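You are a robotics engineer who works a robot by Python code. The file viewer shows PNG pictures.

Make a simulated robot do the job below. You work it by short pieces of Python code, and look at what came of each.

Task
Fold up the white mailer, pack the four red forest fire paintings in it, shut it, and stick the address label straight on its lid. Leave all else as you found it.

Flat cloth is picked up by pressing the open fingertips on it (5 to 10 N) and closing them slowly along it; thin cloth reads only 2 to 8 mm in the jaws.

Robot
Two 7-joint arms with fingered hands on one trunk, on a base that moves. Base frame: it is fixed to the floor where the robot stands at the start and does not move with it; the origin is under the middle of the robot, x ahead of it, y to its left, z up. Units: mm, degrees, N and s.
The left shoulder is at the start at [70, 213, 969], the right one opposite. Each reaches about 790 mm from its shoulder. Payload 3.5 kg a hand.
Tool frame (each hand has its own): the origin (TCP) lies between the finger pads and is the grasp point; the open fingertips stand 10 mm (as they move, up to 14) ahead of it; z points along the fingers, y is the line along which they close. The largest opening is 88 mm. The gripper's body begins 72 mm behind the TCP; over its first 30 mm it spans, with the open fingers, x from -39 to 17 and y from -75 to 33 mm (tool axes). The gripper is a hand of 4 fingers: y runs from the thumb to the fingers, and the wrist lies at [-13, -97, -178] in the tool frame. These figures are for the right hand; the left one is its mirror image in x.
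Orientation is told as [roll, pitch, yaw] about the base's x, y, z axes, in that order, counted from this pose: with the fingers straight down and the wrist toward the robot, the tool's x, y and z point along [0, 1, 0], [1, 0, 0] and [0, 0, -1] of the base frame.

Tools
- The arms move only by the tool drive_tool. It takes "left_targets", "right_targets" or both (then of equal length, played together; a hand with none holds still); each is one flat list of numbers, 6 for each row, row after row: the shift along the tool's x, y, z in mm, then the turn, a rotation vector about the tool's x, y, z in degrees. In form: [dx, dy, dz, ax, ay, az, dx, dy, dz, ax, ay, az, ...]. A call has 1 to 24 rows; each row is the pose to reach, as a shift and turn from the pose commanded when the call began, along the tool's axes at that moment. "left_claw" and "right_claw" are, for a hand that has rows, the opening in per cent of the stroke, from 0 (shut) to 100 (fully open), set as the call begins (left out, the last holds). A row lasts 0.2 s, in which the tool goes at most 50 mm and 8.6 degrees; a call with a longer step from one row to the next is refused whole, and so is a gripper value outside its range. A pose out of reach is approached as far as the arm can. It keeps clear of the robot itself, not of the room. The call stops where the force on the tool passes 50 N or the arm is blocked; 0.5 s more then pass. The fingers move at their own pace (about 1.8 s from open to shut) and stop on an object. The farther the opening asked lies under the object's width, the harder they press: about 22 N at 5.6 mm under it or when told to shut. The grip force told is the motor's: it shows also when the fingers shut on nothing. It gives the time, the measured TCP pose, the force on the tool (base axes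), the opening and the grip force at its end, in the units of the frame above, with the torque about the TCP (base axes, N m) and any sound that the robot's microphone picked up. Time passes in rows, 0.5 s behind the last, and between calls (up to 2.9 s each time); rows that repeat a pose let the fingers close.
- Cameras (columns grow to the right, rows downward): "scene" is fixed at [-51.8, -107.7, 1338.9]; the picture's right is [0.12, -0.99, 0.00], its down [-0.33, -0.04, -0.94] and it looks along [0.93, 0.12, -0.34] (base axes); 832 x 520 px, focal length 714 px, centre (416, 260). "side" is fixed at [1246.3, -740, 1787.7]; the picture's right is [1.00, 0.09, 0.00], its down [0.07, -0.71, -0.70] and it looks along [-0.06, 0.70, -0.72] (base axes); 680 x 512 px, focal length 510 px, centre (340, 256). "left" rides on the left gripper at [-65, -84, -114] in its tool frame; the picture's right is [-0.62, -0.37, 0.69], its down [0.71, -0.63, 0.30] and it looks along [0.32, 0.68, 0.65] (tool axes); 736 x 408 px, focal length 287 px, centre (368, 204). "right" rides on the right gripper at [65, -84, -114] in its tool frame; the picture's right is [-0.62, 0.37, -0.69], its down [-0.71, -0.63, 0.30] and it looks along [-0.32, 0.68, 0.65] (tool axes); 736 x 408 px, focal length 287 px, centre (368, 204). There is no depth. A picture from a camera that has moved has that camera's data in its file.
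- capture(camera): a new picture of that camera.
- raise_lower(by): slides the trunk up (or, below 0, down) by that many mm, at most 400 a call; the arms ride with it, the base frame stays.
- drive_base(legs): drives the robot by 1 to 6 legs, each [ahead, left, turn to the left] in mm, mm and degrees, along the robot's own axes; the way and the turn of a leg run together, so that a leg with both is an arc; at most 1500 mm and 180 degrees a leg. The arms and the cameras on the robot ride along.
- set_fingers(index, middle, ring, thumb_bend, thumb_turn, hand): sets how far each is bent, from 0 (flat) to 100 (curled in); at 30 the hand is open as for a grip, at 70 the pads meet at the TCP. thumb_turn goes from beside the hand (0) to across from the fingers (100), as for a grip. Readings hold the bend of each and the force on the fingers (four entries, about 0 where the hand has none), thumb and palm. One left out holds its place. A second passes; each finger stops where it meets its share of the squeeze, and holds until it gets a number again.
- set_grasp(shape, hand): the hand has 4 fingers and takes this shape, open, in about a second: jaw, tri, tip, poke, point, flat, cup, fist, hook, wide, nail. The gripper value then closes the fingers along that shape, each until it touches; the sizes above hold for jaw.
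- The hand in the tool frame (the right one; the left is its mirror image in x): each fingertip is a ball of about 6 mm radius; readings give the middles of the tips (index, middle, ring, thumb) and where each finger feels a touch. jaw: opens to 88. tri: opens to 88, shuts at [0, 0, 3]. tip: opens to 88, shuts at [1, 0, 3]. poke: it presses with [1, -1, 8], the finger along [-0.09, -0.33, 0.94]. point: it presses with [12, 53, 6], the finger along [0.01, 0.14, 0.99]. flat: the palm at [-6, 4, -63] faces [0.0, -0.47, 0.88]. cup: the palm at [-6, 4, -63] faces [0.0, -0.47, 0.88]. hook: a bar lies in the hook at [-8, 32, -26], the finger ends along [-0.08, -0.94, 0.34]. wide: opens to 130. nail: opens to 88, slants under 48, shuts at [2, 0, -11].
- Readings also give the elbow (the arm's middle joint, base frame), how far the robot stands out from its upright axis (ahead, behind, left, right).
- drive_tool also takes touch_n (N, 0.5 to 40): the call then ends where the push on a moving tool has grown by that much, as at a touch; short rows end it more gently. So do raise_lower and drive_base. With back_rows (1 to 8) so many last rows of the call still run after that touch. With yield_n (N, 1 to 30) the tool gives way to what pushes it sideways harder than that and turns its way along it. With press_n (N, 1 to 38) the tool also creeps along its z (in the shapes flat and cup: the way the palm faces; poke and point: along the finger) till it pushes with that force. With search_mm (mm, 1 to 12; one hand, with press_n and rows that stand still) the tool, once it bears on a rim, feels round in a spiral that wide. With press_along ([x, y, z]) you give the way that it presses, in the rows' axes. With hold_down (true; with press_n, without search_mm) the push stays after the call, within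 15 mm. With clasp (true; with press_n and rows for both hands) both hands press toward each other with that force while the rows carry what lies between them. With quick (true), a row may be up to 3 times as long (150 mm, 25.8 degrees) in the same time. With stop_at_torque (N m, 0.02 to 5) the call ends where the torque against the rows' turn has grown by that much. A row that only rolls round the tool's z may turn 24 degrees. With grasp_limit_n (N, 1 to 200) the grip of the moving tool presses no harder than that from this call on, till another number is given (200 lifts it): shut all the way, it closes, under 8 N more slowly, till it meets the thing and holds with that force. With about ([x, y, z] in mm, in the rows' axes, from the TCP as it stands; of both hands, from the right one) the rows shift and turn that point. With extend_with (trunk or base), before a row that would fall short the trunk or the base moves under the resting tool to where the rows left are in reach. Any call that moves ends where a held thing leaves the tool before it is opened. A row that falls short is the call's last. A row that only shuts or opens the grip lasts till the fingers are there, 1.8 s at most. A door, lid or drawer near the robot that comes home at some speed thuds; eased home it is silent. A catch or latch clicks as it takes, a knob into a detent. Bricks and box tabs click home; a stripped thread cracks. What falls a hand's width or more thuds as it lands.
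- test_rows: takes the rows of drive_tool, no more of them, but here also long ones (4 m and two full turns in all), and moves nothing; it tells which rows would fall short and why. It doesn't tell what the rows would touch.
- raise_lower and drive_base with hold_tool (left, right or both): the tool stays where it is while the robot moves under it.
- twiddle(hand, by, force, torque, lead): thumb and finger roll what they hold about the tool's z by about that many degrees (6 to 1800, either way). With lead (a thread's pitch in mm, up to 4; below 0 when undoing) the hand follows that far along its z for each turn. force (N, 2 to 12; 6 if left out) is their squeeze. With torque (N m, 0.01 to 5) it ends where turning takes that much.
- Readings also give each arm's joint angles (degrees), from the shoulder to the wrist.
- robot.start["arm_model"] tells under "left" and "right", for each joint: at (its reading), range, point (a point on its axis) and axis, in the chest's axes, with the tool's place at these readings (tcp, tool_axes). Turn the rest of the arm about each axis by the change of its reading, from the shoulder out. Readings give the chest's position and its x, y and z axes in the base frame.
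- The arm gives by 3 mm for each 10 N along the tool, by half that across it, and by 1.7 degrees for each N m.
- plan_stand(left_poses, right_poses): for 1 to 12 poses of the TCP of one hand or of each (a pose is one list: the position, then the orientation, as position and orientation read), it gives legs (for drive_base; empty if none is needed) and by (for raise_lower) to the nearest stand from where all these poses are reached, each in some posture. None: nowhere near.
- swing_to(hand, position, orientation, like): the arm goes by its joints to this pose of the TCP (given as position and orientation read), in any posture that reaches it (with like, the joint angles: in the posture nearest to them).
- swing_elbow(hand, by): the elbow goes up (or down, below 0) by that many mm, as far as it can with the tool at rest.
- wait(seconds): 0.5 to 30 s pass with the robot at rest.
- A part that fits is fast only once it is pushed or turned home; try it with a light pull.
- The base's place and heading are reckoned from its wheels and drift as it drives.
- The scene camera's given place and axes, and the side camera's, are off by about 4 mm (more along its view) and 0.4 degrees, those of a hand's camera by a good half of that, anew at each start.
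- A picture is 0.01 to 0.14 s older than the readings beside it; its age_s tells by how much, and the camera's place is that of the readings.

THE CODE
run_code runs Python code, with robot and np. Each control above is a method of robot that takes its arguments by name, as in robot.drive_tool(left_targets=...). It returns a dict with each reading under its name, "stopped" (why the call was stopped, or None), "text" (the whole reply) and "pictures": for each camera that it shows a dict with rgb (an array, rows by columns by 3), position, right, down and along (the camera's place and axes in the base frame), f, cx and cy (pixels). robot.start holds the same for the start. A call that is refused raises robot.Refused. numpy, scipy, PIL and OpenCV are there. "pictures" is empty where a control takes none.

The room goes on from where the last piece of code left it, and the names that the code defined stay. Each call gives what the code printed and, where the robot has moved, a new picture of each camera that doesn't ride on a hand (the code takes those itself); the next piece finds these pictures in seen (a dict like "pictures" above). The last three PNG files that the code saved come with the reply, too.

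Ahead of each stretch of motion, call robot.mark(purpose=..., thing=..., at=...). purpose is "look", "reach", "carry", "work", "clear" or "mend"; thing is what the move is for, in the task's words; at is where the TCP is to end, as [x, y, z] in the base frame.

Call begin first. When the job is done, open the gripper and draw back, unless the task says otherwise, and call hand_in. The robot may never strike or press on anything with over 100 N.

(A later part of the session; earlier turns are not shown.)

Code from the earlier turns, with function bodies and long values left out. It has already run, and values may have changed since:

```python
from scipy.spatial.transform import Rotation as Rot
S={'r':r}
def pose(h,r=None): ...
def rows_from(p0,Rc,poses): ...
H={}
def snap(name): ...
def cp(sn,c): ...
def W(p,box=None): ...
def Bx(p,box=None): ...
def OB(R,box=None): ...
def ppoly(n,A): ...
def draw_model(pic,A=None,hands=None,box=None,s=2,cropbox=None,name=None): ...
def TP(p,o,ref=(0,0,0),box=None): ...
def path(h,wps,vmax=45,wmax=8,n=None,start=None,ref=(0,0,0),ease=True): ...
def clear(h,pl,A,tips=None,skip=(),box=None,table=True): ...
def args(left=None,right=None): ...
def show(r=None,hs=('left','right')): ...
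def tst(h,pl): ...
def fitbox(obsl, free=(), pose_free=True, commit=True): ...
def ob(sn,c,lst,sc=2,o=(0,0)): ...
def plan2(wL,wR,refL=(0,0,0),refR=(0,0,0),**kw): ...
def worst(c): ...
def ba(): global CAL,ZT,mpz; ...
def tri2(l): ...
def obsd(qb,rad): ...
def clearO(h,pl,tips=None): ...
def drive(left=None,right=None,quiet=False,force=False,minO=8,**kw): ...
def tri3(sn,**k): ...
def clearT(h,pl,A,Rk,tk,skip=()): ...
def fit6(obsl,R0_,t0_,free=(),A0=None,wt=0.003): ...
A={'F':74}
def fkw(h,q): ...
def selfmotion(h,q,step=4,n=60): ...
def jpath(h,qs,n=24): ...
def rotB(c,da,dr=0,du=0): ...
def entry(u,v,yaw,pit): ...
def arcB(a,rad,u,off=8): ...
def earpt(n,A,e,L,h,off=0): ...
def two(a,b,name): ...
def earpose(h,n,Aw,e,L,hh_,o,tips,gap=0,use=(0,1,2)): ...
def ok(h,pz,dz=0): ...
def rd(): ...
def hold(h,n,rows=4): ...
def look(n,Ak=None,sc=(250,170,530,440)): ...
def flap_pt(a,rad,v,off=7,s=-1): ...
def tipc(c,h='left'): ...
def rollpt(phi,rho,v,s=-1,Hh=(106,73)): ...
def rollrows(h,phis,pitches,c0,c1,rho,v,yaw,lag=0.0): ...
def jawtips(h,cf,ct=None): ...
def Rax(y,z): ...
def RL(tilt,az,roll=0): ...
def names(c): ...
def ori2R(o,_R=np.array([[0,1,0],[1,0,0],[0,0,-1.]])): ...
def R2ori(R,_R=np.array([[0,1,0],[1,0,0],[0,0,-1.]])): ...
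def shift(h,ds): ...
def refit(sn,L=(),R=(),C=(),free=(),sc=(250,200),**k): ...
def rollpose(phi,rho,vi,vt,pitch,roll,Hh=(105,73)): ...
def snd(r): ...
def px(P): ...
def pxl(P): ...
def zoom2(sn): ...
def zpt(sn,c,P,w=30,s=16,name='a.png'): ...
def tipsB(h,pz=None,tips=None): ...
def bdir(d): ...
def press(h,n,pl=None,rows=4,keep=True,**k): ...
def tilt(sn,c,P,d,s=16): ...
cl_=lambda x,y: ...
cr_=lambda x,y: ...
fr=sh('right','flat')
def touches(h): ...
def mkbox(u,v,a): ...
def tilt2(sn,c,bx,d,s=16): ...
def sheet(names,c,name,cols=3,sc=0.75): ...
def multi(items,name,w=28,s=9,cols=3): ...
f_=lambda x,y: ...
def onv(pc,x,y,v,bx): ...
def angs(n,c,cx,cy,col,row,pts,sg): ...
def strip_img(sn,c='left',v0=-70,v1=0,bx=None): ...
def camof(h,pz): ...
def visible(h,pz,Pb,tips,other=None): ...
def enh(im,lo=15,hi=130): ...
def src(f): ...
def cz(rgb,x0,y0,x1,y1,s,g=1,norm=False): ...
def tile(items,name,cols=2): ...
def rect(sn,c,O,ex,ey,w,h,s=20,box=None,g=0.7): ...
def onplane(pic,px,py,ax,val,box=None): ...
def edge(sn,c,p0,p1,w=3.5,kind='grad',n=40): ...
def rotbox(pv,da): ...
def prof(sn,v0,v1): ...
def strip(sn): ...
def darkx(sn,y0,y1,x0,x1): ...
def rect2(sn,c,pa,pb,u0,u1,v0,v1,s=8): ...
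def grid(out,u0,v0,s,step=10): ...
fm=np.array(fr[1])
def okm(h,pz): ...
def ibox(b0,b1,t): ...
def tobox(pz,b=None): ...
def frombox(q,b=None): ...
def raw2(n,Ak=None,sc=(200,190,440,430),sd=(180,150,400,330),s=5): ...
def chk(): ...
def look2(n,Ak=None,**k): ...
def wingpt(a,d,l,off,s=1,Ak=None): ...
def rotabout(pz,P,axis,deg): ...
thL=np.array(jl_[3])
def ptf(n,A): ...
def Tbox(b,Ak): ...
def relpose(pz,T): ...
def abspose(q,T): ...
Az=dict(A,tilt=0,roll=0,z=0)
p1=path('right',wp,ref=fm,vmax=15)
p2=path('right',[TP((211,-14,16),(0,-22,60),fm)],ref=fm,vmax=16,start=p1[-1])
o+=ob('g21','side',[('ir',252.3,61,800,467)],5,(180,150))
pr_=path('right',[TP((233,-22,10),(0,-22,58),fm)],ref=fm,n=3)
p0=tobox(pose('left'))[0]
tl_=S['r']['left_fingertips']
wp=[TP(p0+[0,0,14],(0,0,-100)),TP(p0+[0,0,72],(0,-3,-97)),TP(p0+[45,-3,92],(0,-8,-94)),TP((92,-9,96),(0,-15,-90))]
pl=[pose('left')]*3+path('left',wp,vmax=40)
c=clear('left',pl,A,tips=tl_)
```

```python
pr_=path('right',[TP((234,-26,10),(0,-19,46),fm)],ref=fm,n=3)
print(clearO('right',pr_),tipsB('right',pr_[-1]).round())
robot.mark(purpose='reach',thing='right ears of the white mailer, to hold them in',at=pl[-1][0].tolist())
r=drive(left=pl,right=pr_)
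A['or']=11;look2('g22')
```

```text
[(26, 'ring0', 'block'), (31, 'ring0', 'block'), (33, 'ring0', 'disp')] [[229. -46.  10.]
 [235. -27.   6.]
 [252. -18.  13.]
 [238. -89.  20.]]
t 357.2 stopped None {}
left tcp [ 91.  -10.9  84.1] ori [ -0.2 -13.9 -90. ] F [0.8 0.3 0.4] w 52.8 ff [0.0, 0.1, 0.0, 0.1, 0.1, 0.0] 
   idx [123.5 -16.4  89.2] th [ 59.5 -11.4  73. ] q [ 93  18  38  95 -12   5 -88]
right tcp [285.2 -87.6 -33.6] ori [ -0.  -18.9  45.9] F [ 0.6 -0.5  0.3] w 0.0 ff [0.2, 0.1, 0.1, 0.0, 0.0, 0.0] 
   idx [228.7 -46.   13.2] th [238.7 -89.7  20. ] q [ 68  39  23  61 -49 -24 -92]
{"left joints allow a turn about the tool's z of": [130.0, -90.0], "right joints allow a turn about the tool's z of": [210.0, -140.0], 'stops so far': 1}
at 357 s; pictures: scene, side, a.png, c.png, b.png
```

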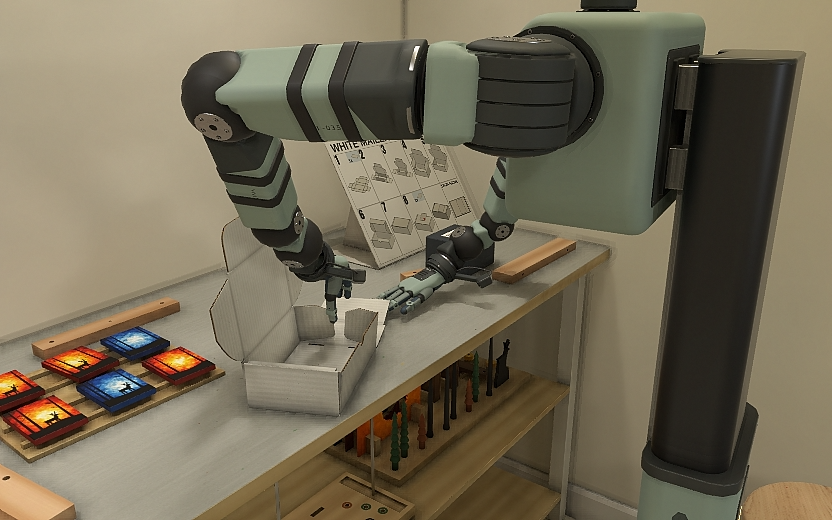

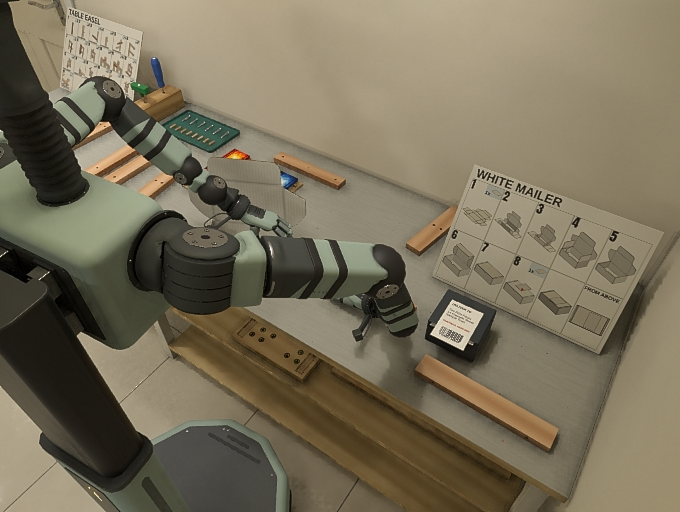

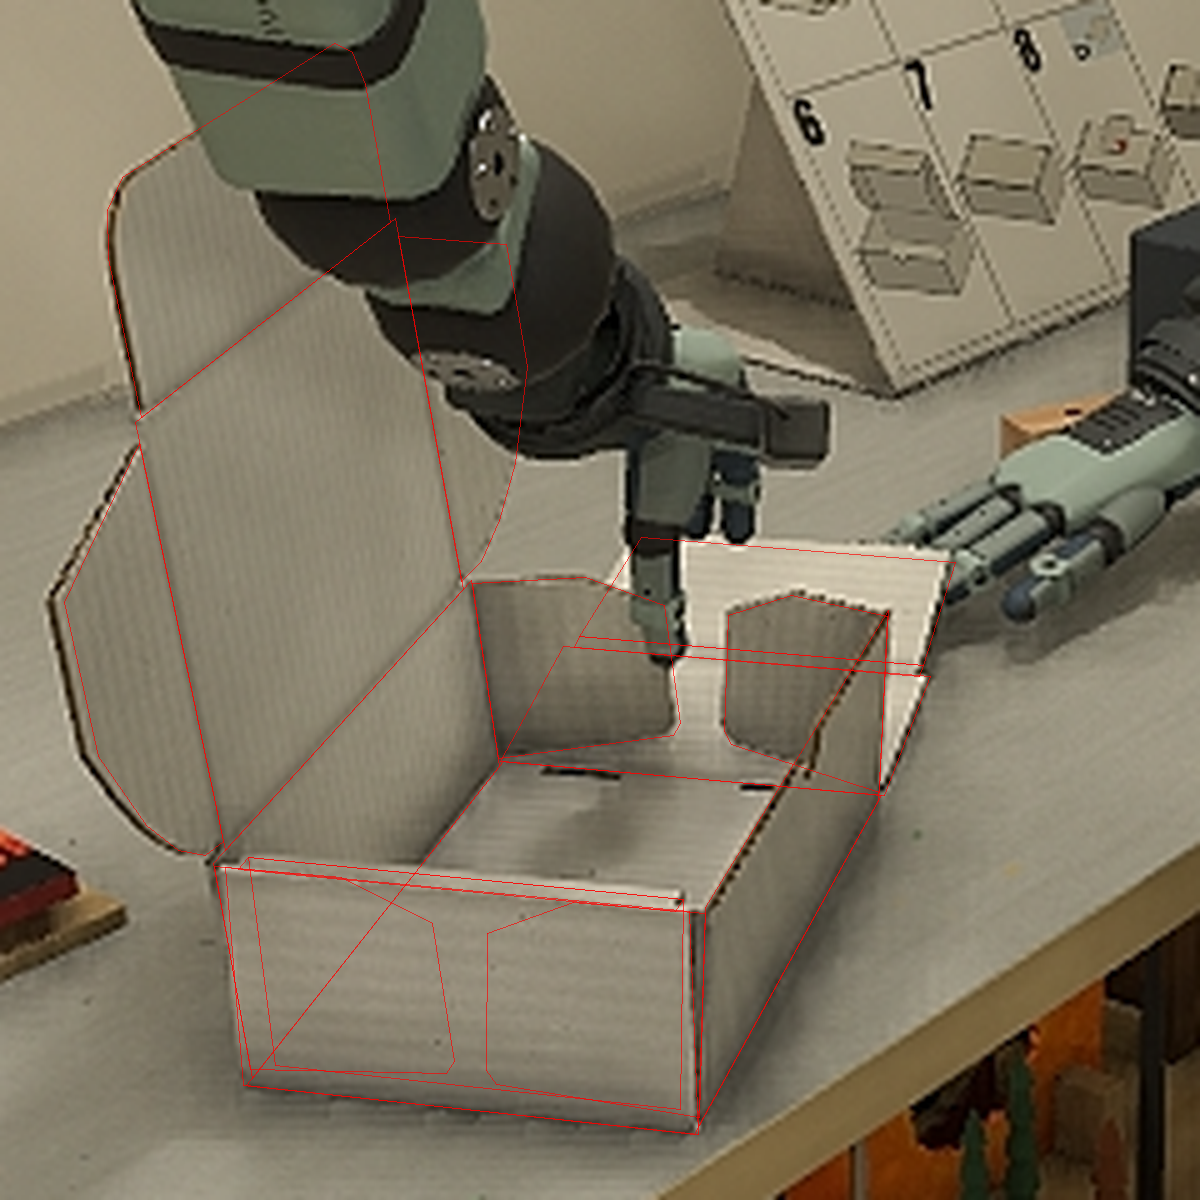

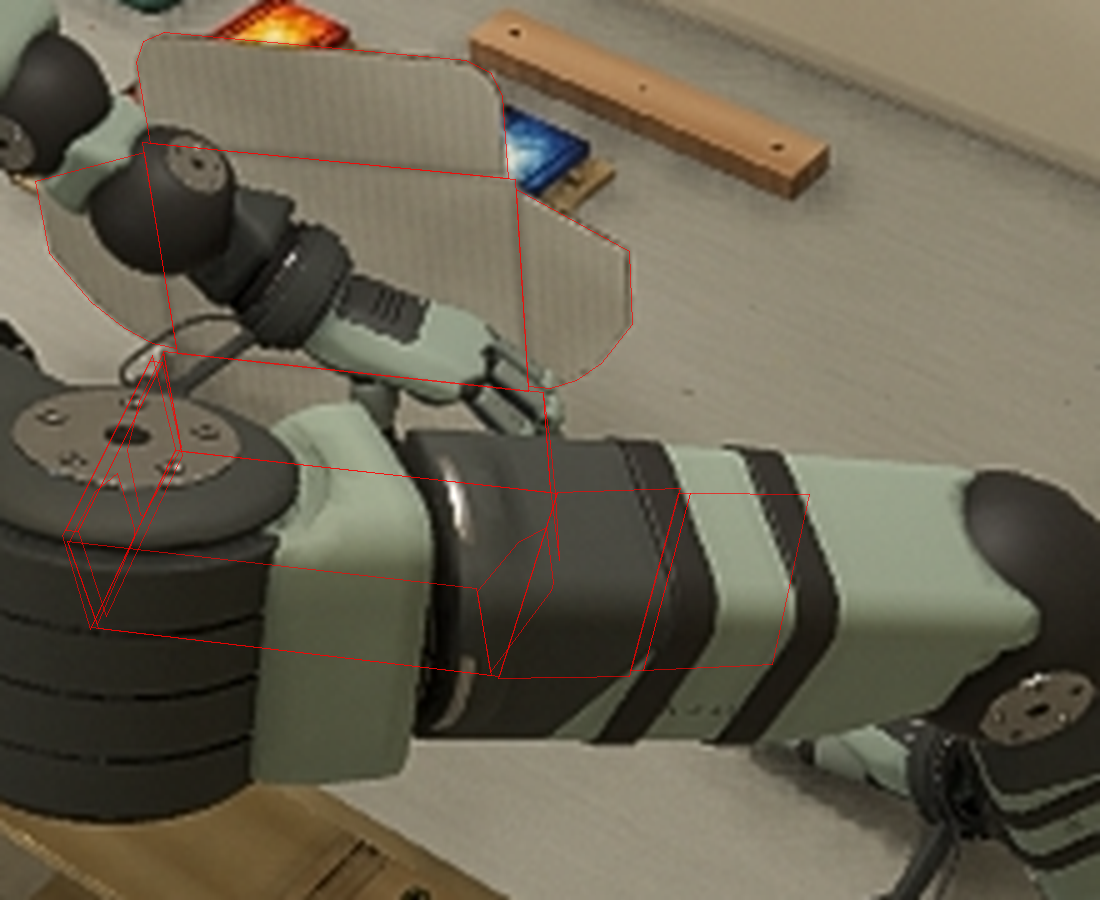

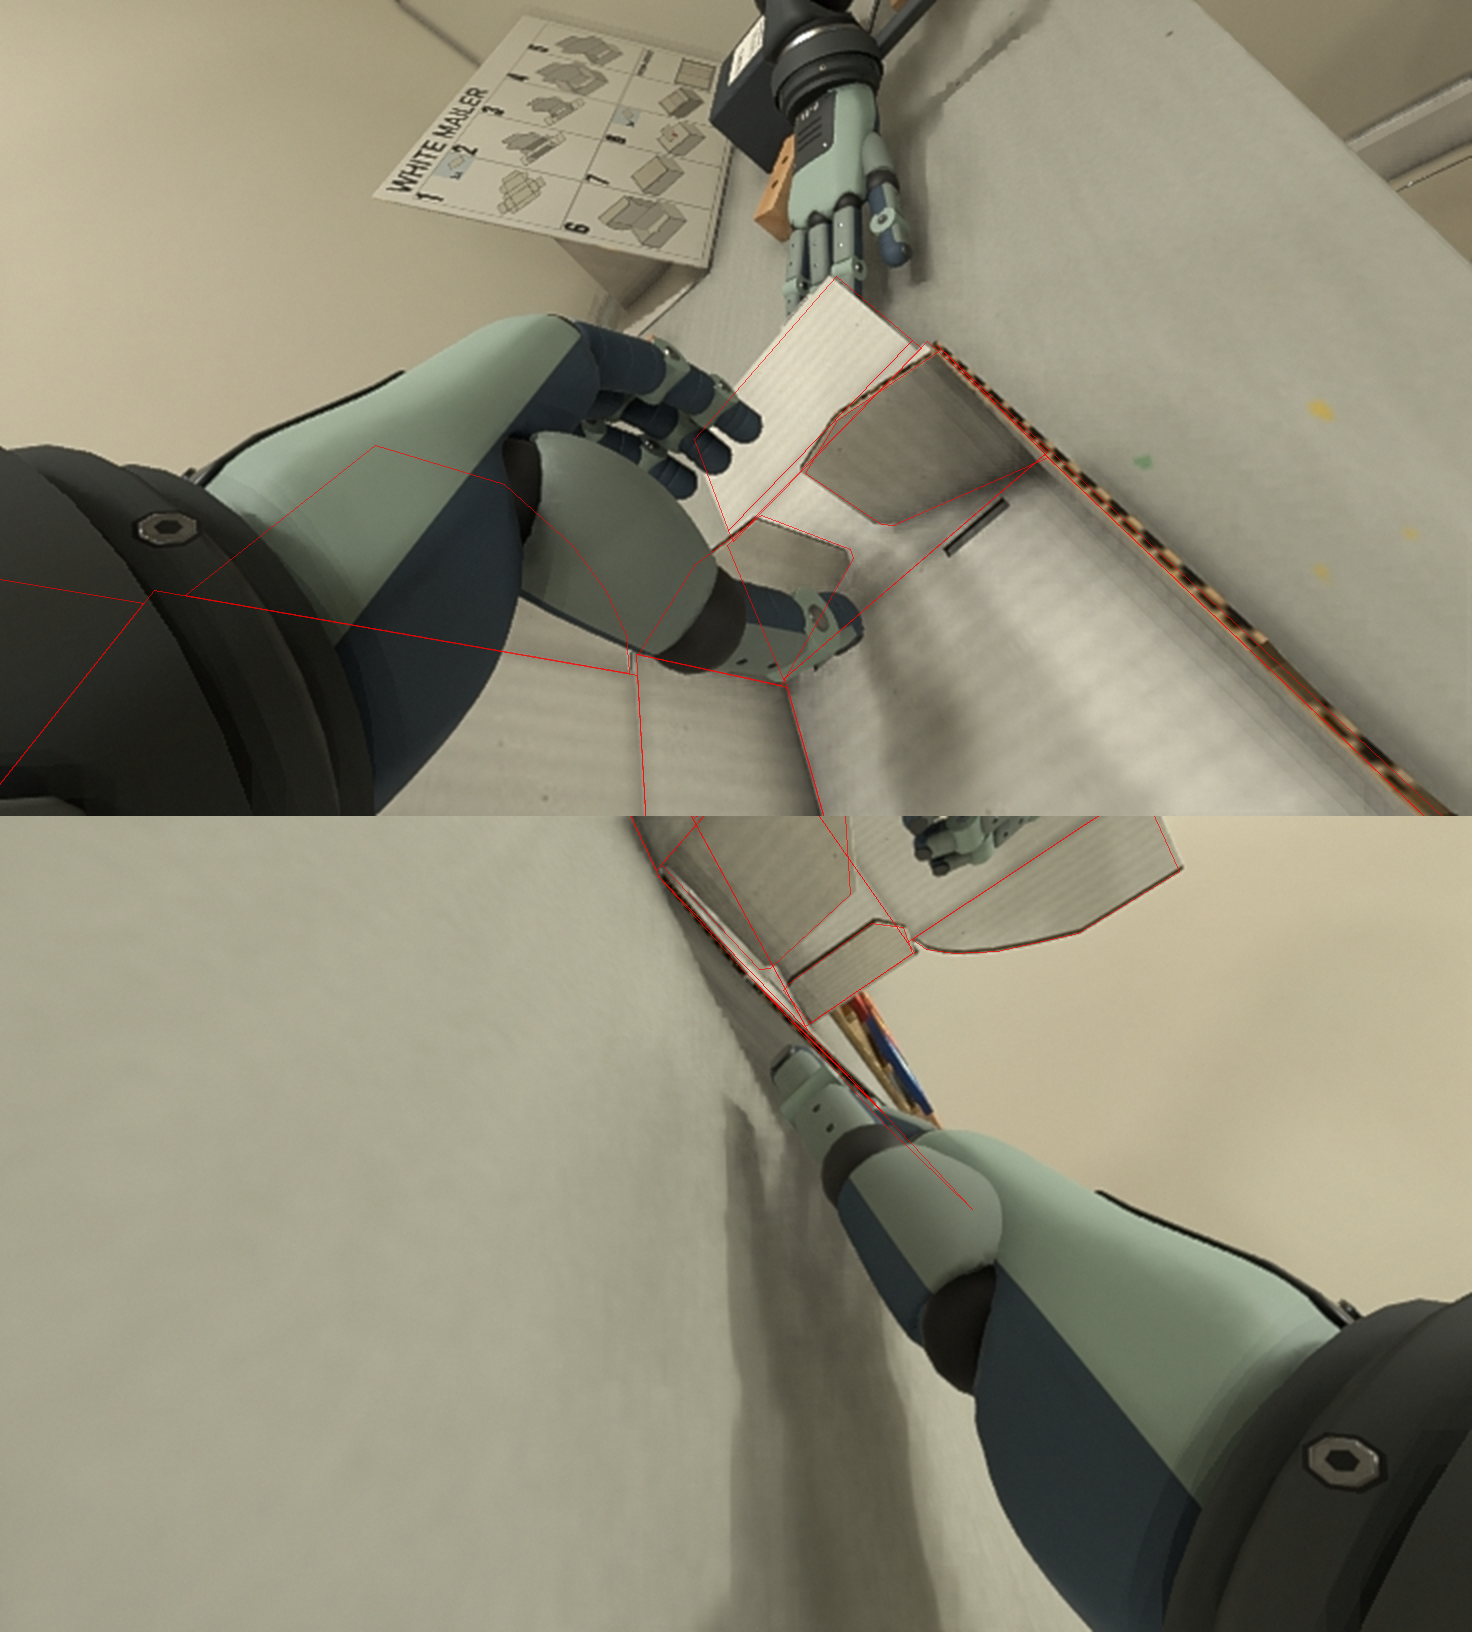

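```python
print(r['text'][:2500]);print(Bx(pl[-1][0]),Bx(pr_[-1][0]))
print([ (k,H[k]['r']['chest position']) for k in ('g12','g13','g20','g21','g22')])
t=robot.test_rows(left_targets=[0.]*6);print(t['text'][:800]);print(Bx(np.array(t['left_position'])) if 'left_position' in t else t.keys())
```

```text
clock: 357.2
left_position: [1013.0, 131.1, 884.3]
left_orientation: [-0.2, -13.9, -6.6]
left_contact_force: [0.8, 0.2, 0.4]
left_torque: [-0.02, -0.01, 0.02]
left_width: 52.8
left_gripper_force: 0.0
left_shape: jaw
left_bend: [46.0, 46.0, 46.0, 46.0, 99.0]
left_finger forces: [0.0, 0.1, 0.0, 0.1, 0.1, 0.0]
left_fingertips: [[-5.4, 32.8, 2.8], [8.6, 32.2, 2.9], [23.1, 32.8, 0.4], [-0.4, -33.2, 3.2]]
left_joint angles: [92.7, 17.5, 37.9, 95.2, -12.3, 4.8, -87.8]
left_elbow: [681.1, 172.8, 1254.7]
right_position: [1197.1, 32.6, 766.6]
right_orientation: [0.0, -18.9, 129.3]
right_contact_force: [0.5, -0.6, 0.3]
right_torque: [-0.01, 0.0, -0.01]
right_width: 0.0
right_gripper_force: 0.1
right_shape: flat
right_bend: [0.0, 1.0, 0.0, 32.0, 0.0]
right_finger forces: [0.2, 0.1, 0.1, 0.0, 0.0, 0.0]
right_fingertips: [[9.4, 81.0, -21.8], [-9.0, 86.2, -12.7], [-27.1, 82.5, -20.7], [33.8, 47.6, -40.4]]
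right_joint angles: [68.1, 39.0, 23.2, 61.0, -48.8, -23.8, -91.8]
right_elbow: [1251.4, -190.9, 1150.4]
left joints allow a turn about the tool's z of: [130.0, -90.0]
right joints allow a turn about the tool's z of: [210.0, -140.0]
trunk travel left (down, up): [-832.0, 8.0]
robot x, y, heading: [775.2, -269.0, 64.0]
stands out: [521.0, 265.0, 356.0, 481.0]
chest position: [781.2, -267.8, 1263.7]
chest axes: [[0.4398, 0.8981, -0.0035], [-0.8981, 0.4398, 0.0009], [0.0024, 0.0027, 1.0]]
stops so far: 1
[92. -9. 96.] [284.5 -87.1 -33.6]
[('g12', [780.2, -269.4, 1270.0]), ('g13', [781.7, -269.5, 1266.9]), ('g20', [780.8, -270.7, 1268.7]), ('g21', [780.9, -270.0, 1268.3]), ('g22', [781.2, -267.8, 1263.7])]
every row is in reach
left fingertips at the last pose, as now bent (base frame): [[1043.0, 121.0, 891.0], [1045.0, 136.0, 891.0], [1047.0, 150.0, 894.0], [981.0, 134.0, 876.0]]
dict_keys(['stopped', 'text', 'every row is in reach', 'left fingertips at the last pose, as now bent (base frame)', 'pictures'])
at 357 s; pictures: scene, side
```

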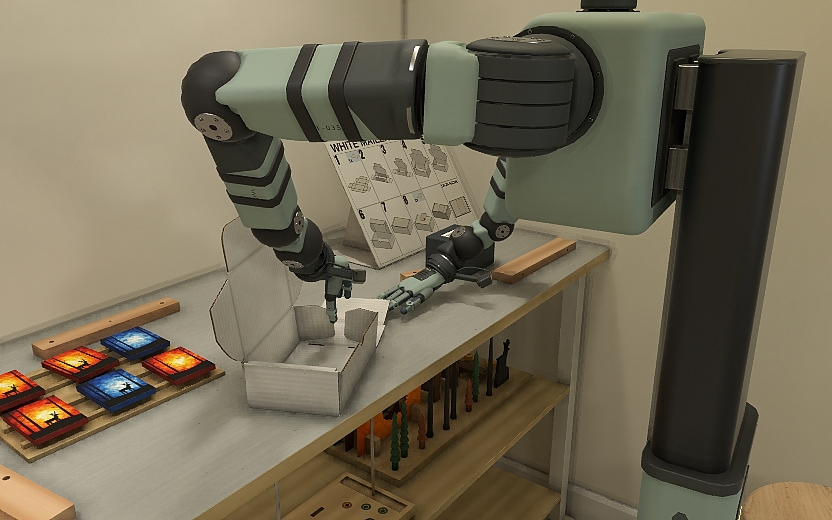

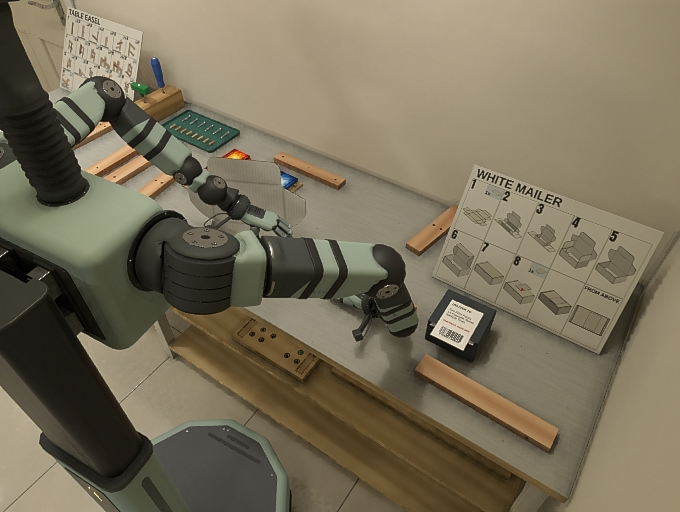

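```python
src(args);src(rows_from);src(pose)
def _ft(h,row):
    t=robot.test_rows(**{h+'_targets':row});k=[x for x in t if 'fingertips at the last pose' in x and x.startswith(h)];return np.array(t[k[0]],float) if k else None
print(_ft('left',[0.]*6),_ft('left',[500.,0,0,0,0,0]))
```

```text
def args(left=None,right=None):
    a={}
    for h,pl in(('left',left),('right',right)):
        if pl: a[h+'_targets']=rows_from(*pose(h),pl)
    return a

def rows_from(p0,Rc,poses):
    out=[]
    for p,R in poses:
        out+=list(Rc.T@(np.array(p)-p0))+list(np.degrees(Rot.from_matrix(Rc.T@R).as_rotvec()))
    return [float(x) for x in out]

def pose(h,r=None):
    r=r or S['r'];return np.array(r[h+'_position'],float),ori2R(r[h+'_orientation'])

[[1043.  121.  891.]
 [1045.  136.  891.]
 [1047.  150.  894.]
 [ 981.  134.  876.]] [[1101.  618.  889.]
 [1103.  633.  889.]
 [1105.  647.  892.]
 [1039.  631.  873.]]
at 357 s; pictures: scene, side
```

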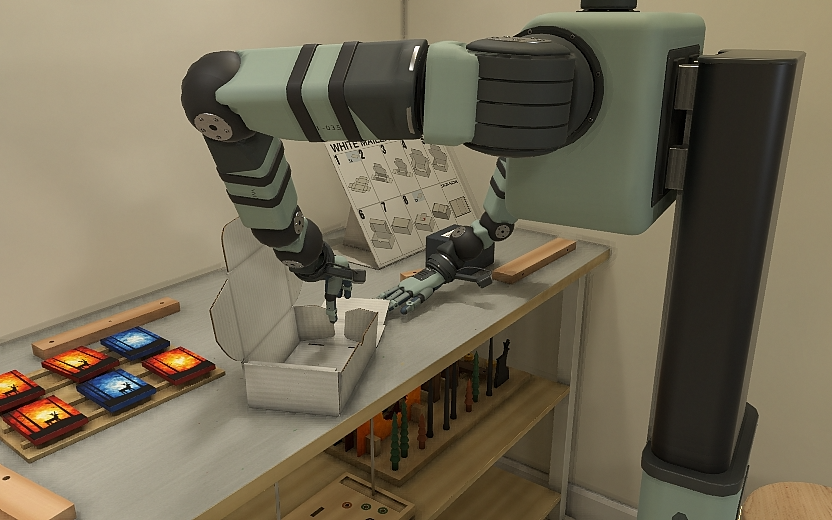

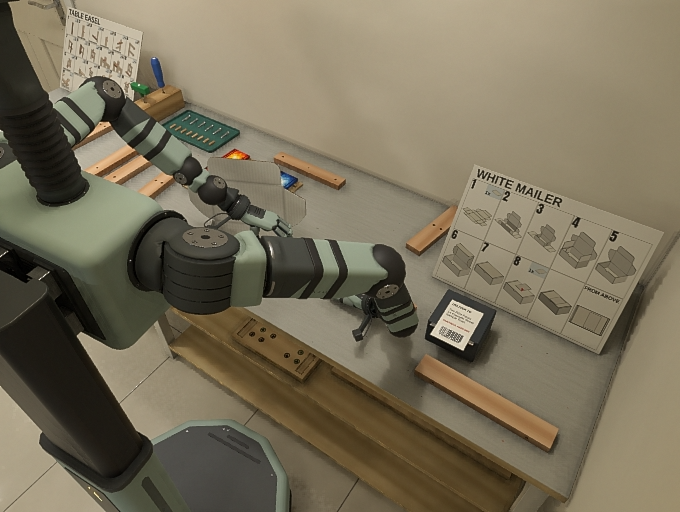

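```python
import time
_CC={}
def cmd(h):
    key=(h,id(S['r']),S['r']['clock'])
    if key in _CC: return _CC[key]
    D=300.;m=lambda row:_ft(h,row).mean(0)
    xp,xm,yp,ym=m([D,0,0,0,0,0]),m([-D,0,0,0,0,0]),m([0,D,0,0,0,0]),m([0,-D,0,0,0,0])
    x=(xp-xm)/(2*D);y=(yp-ym)/(2*D);U,_,Vt=np.linalg.svd(np.c_[x,y,np.cross(x,y)]);R=U@Vt
    p=(xp+xm+yp+ym)/4-R@np.mean(S['r'][h+'_fingertips'],0)
    _CC[key]=(p,R);return p,R
t0=time.time()
for h in('left','right'):
    p,R=cmd(h);print(h,Bx(p),OB(R),Bx(pose(h)[0]),OB(pose(h)[1]))
print(time.time()-t0)
def args(left=None,right=None):
    a={}
    for h,pl in(('left',left),('right',right)):
        if pl: a[h+'_targets']=rows_from(*cmd(h),pl)
    return a
def tst(h,pl):
    t=robot.test_rows(**args(**{h:pl}));return t['text'].split('\n')[0][:230]
hookP=TP((51,-8.6,6),(0,-16,-90),thL)
pl=path('left',[TP((102,-8.6,74),(0,-15,-90)),(hookP[0]+W([2,0,0])-W([0,0,0])+[0,0,30],hookP[1]),(hookP[0]+[0,0,8],hookP[1])],vmax=15)+[(hookP[0]+[0,0,2.5],hookP[1]),hookP]
for k,pz in enumerate(pl):
    c=min(1,.6+(0.2*(k+1)+.2)/1.8);t=jawtips('left',c);print(round(c,2),tipsB('left',pz,t)[[0,2,3]].round().tolist(),clear('left',[pz],A,tips=t))
for n in('eFr','eBr'):print(n,ppoly(n,A).round(1).tolist())
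```

```text
left [ 90.4 -11.2  86.4] [ -0.3 -13.9 -90. ] [ 91.  -10.9  84.1] [ -0.2 -13.9 -90. ]
right [283.4 -86.4 -33.1] [ -0.1 -18.9  46.1] [285.2 -87.6 -33.6] [ -0.  -18.9  45.9]
3.7134430408477783
0.82 [[139.0, -14.0, 88.0], [138.0, 13.0, 91.0], [57.0, -10.0, 67.0]] [(26, 'idxT', 'eFr')]
0.93 [[148.0, -13.0, 81.0], [147.0, 14.0, 84.0], [57.0, -8.0, 56.0]] [(27, 'idxT', 'eFr')]
1 [[151.0, -13.0, 70.0], [150.0, 15.0, 73.0], [54.0, -8.0, 43.0]] [(22, 'idx', 'eFr')]
1 [[150.0, -13.0, 59.0], [149.0, 15.0, 61.0], [53.0, -8.0, 31.0]] [(14, 'idx', 'eFr')]
1 [[149.0, -13.0, 47.0], [148.0, 15.0, 50.0], [52.0, -8.0, 19.0]] [(6, 'idx', 'eFr')]
1 [[148.0, -13.0, 40.0], [147.0, 15.0, 43.0], [51.0, -8.0, 13.0]] [(2, 'idx', 'eFr')]
1 [[148.0, -13.0, 35.0], [147.0, 15.0, 38.0], [51.0, -8.0, 7.0]] [(-2, 'idx', 'eFr')]
1 [[148.0, -13.0, 32.0], [147.0, 15.0, 35.0], [51.0, -8.0, 5.0]] [(-4, 'idx', 'eFr')]
eFr [[105.0, -67.2, 4.0], [123.8, -10.3, 7.6], [124.7, -7.7, 11.8], [124.7, -10.5, 55.7], [116.9, -35.1, 68.1], [105.0, -71.3, 68.9]]
eBr [[105.0, 67.3, 4.0], [123.6, 10.5, 9.2], [124.6, 8.0, 13.4], [124.6, 12.0, 57.2], [116.8, 36.9, 69.0], [105.0, 73.2, 68.7]]
at 357 s; pictures: scene, side
```

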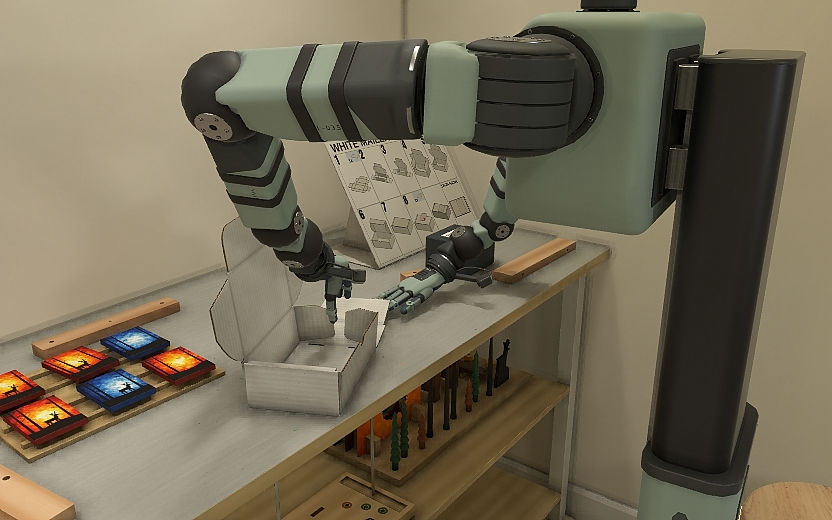

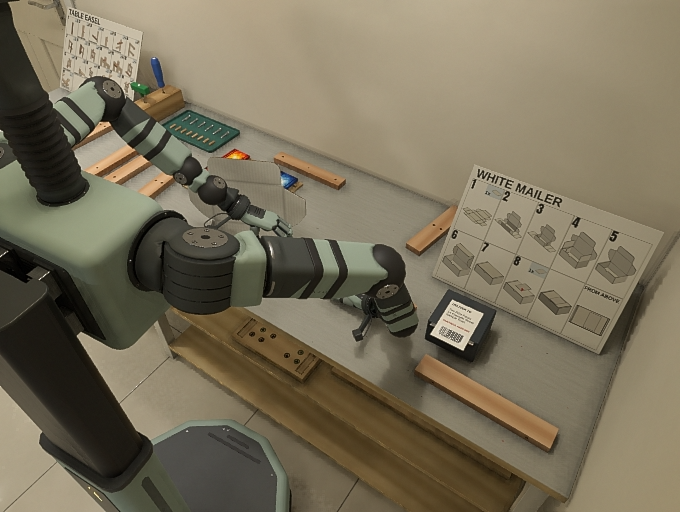

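```python
def ref0(h):
    m=pose(h);c=cmd(h);d=np.linalg.norm(m[0]-c[0]);a=np.degrees(Rot.from_matrix(m[1].T@c[1]).magnitude())
    return m if (d<3 and a<.5 and np.linalg.norm(S['r'][h+'_contact_force'])<2.5) else c
def args(left=None,right=None):
    a={}
    for h,pl in(('left',left),('right',right)):
        if pl: a[h+'_targets']=rows_from(*ref0(h),pl)
    return a
hookP=TP((53,-8.6,5.5),(0,-16,-90),thL)
pl=path('left',[TP((102,-8.6,74),(0,-15,-90)),(hookP[0]+W([1,0,0])-W([0,0,0])+[0,0,30],hookP[1]),(hookP[0]+[0,0,8],hookP[1])],vmax=15)+[(hookP[0]+[0,0,2.5],hookP[1]),hookP]
r=drive(left=pl,left_claw=100);print(tipsB('left'))
look2('g23')
```

```text
t 359.0 stopped None {}
left tcp [99.6 -7.2 23.4] ori [ -0.1 -16.1 -90. ] F [0.2 0.6 3.5] w 87.2 ff [0.6, 0.0, 0.0, 0.0, 2.9, 0.0] 
   idx [147.  -12.4  34.3] th [51.7 -6.7  9.3] q [ 81  14  37  82 -19   2 -91]
{'left_touch': [[-6.8, 29.0, -28.4], None, None, [-2.4, -55.1, 6.1]], "left joints allow a turn about the tool's z of": [130.0, -150.0], 'stops so far': 1}
[[147.  -12.4  34.3]
 [147.9   2.5  34.2]
 [147.6  15.5  37.1]
 [ 51.7  -6.7   9.3]]
at 359 s; pictures: scene, side, a.png, c.png, b.png
```

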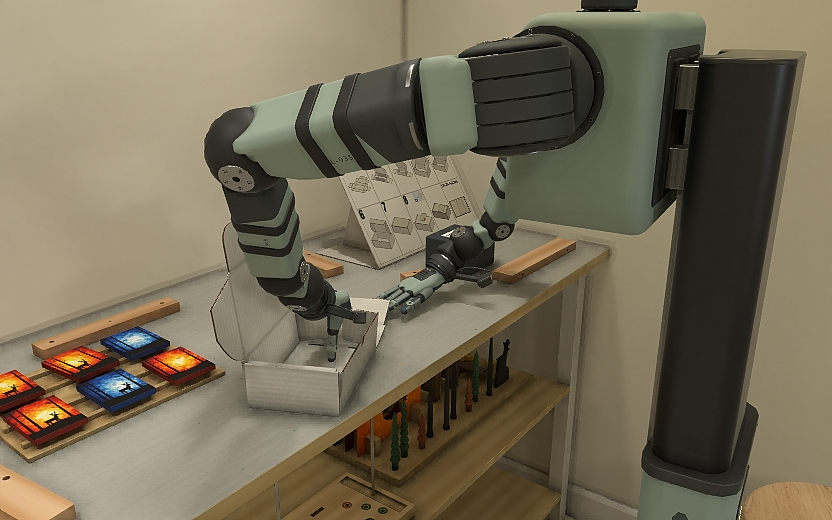

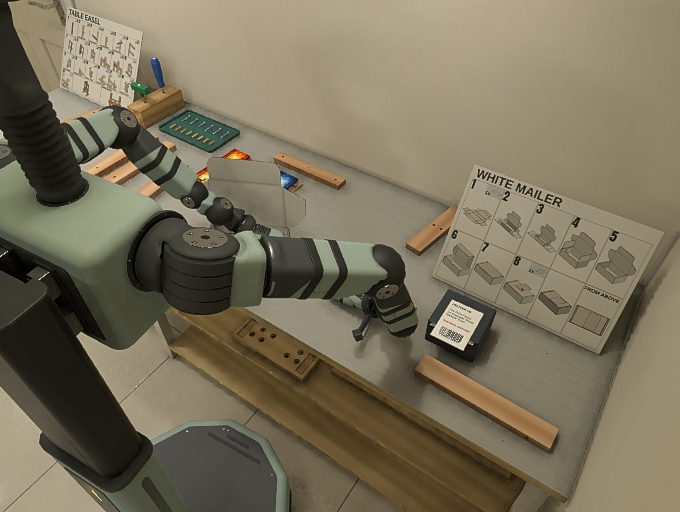

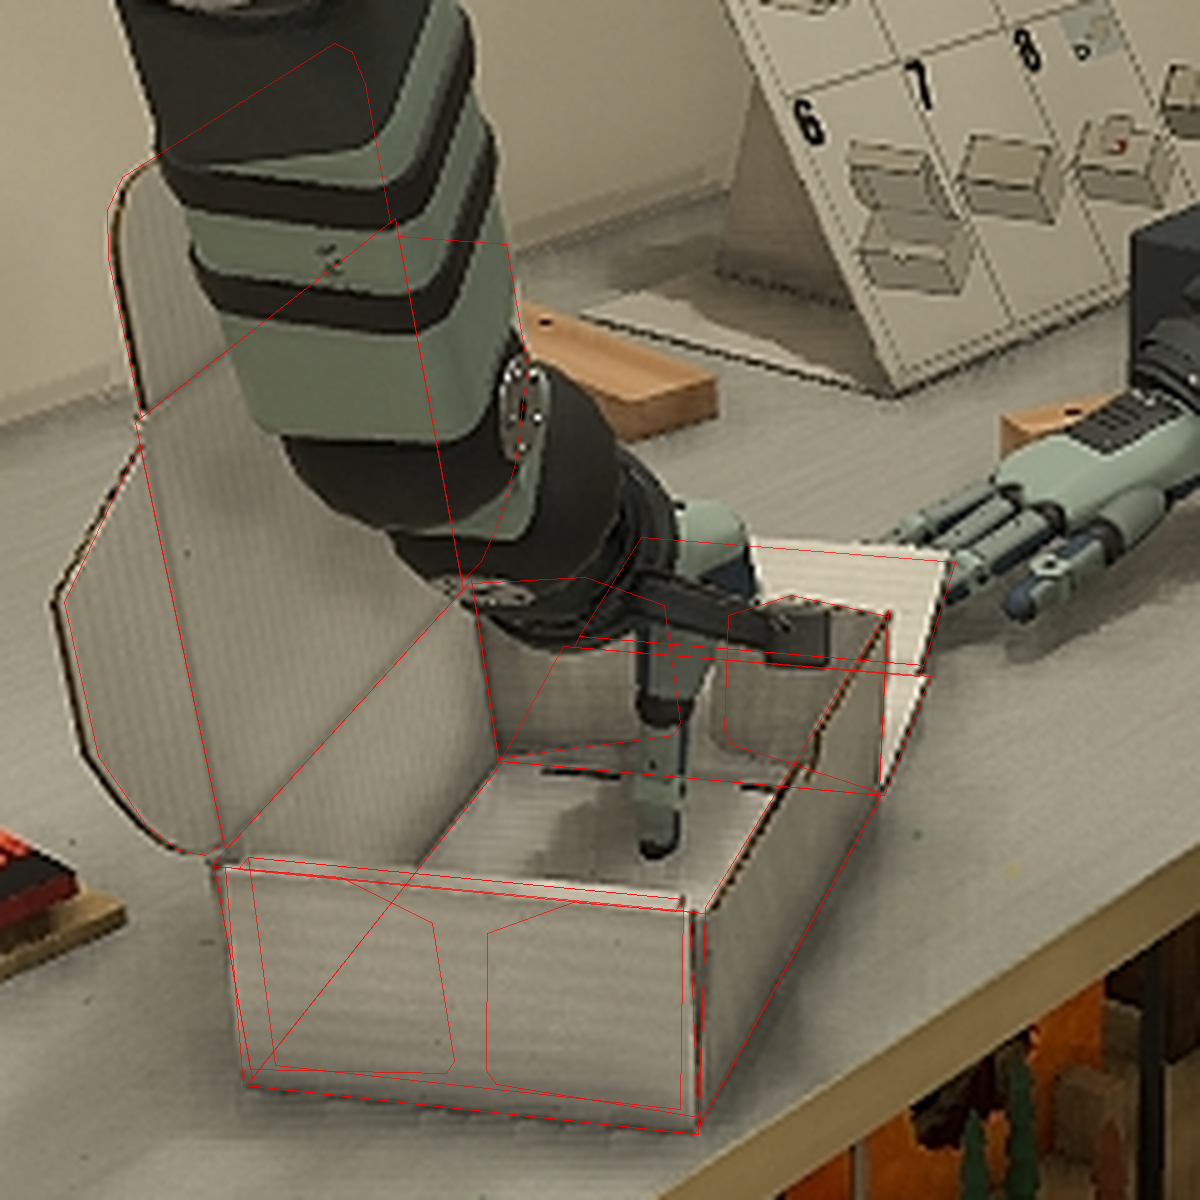

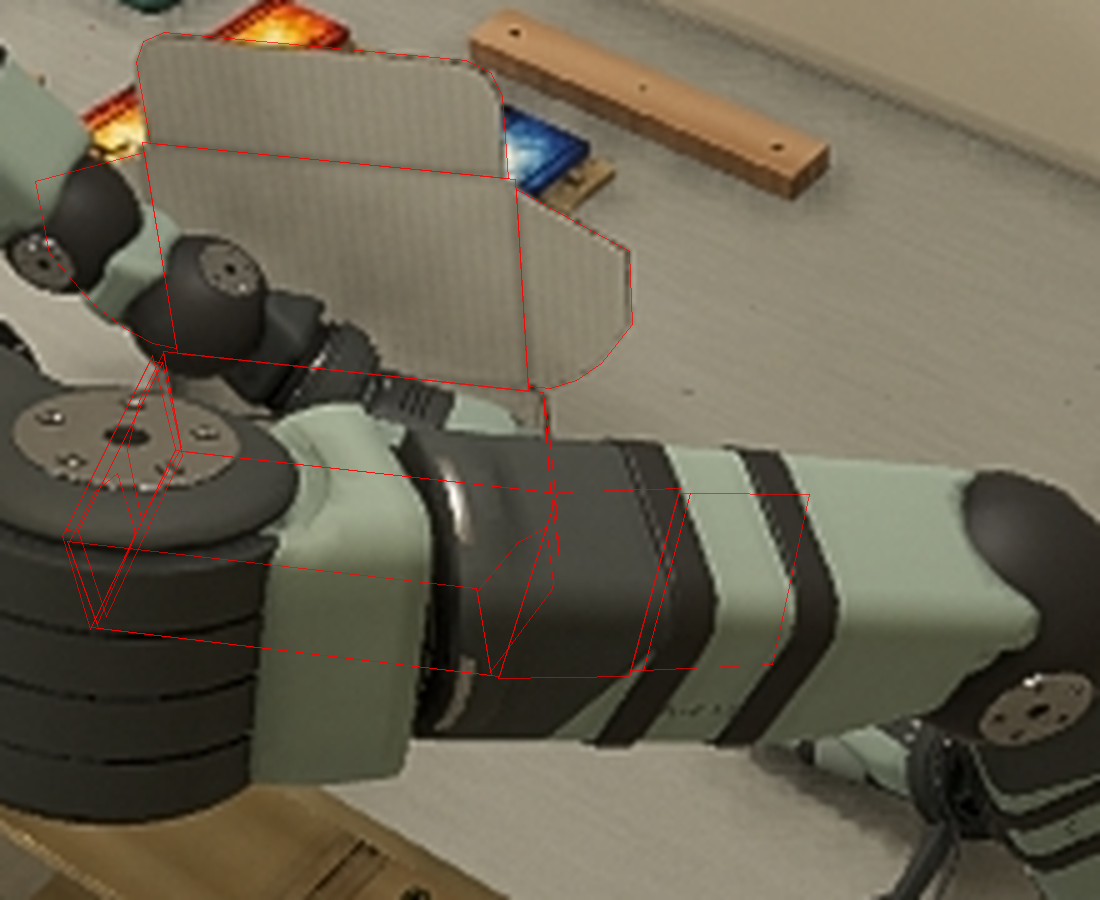

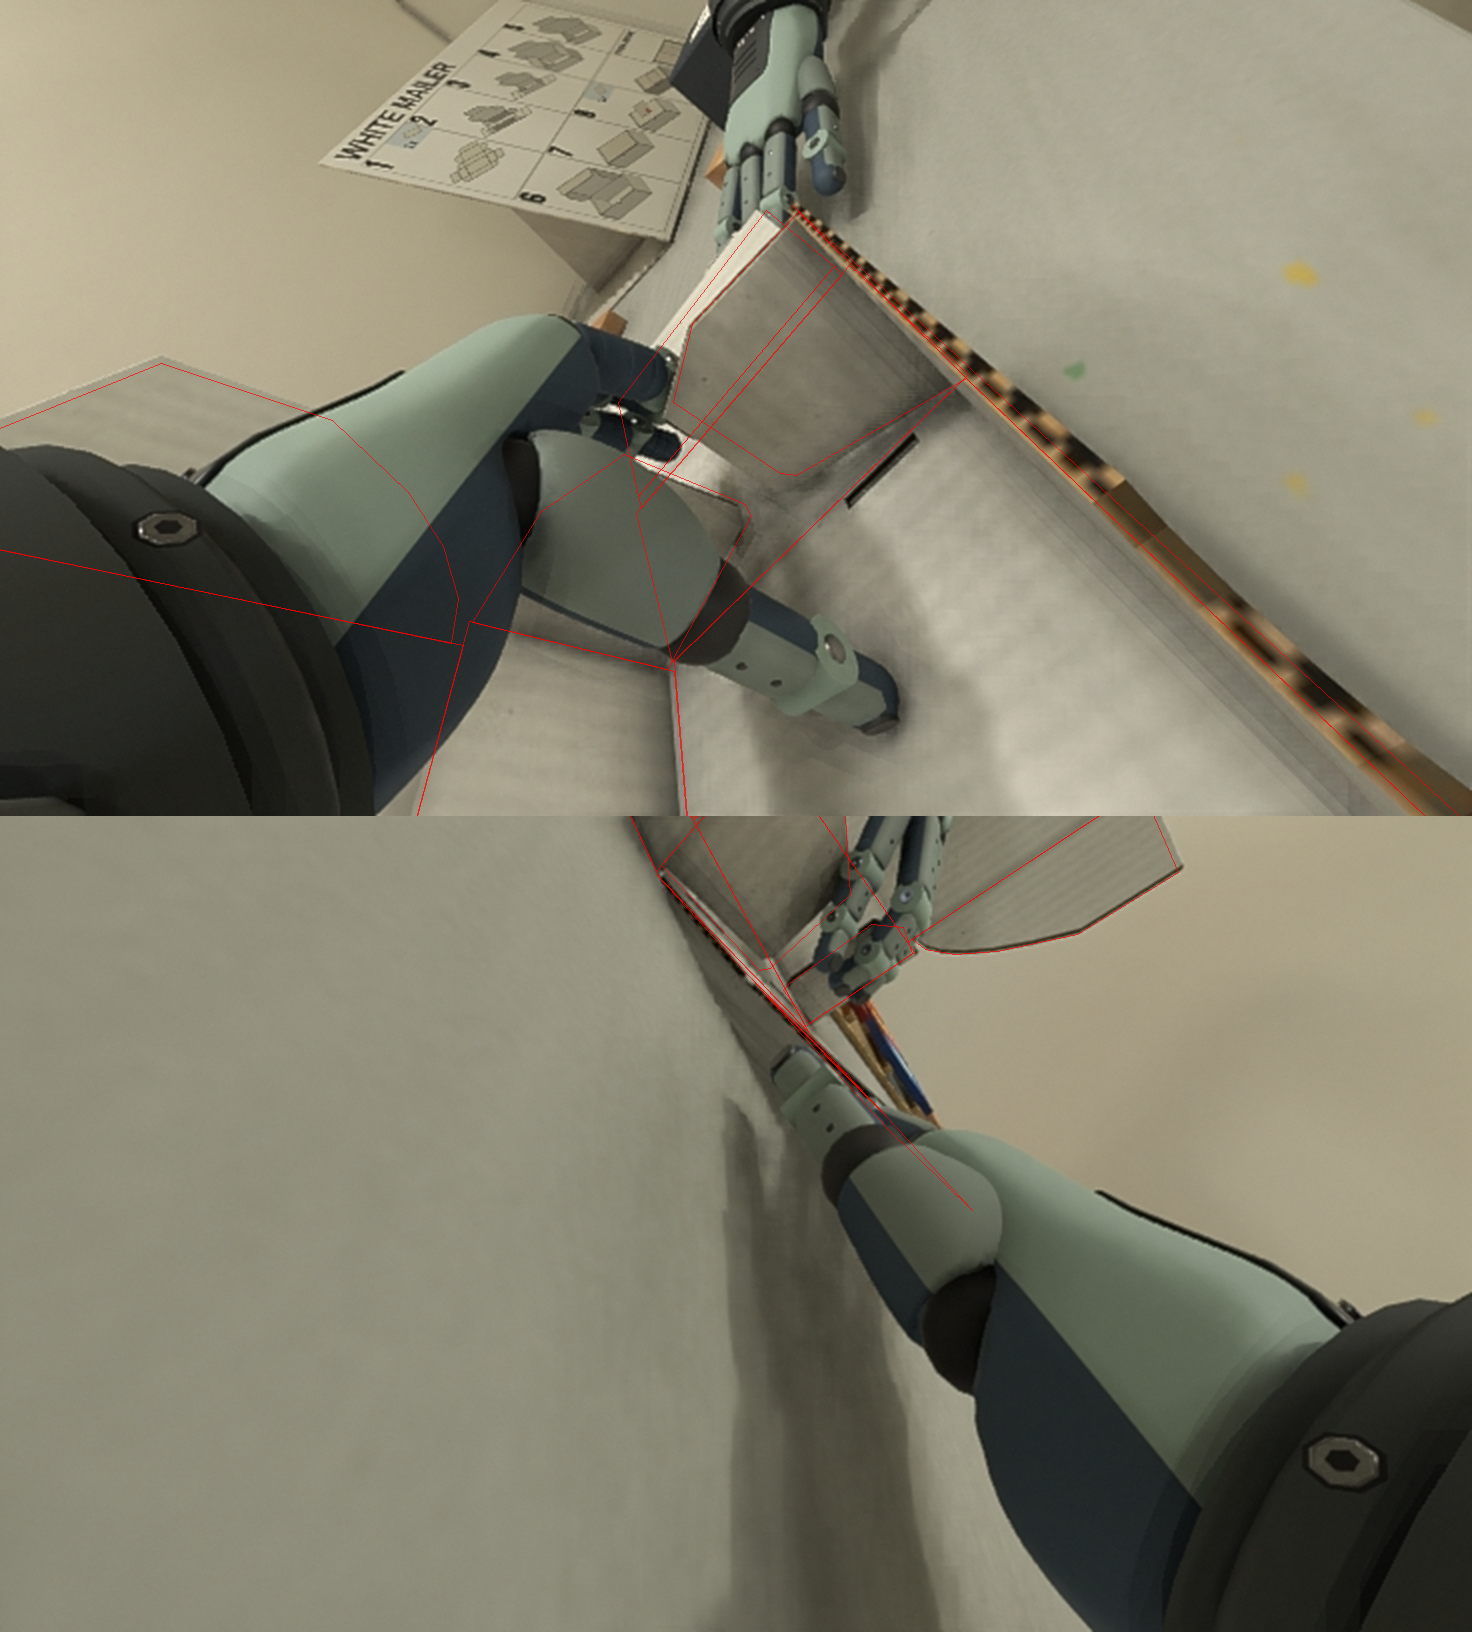

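```python
robot.mark(purpose='work',thing='hold the right ears in',at=pose('left')[0].tolist())
S['r']=robot.set_fingers(index=63,middle=63,ring=63,hand='left');show(hs=('left',));print(tipsB('left'),S['r']['left_bend'])
look2('g24',dict(A,eFr=92,eBr=92))
```

```text
t 360.4 stopped None {}
left tcp [99.6 -7.3 23.2] ori [ -0.1 -15.8 -90.1] F [0.9 0.  2.9] w 45.6 ff [0.3, 0.0, 0.2, 0.0, 3.3, 0.0] 
   idx [110.4 -12.5  22.9] th [51.7 -6.7  9.4] q [ 81  13  37  82 -19   2 -91]
{'left_mean force': [0.28, 0.11, 3.27], 'left_touch': [[-4.8, 4.6, 1.6], None, None, [-1.8, -55.6, 6.1]], 'right_mean force': [0.14, -0.2, -0.32], 'stops so far': 1}
[[110.4 -12.5  22.9]
 [115.4   3.2  23.2]
 [114.1  15.6  24.8]
 [ 51.7  -6.7   9.4]] [66.0, 61.0, 62.0, 33.0, 98.0]
at 360 s; pictures: scene, side, a.png, c.png, b.png
```

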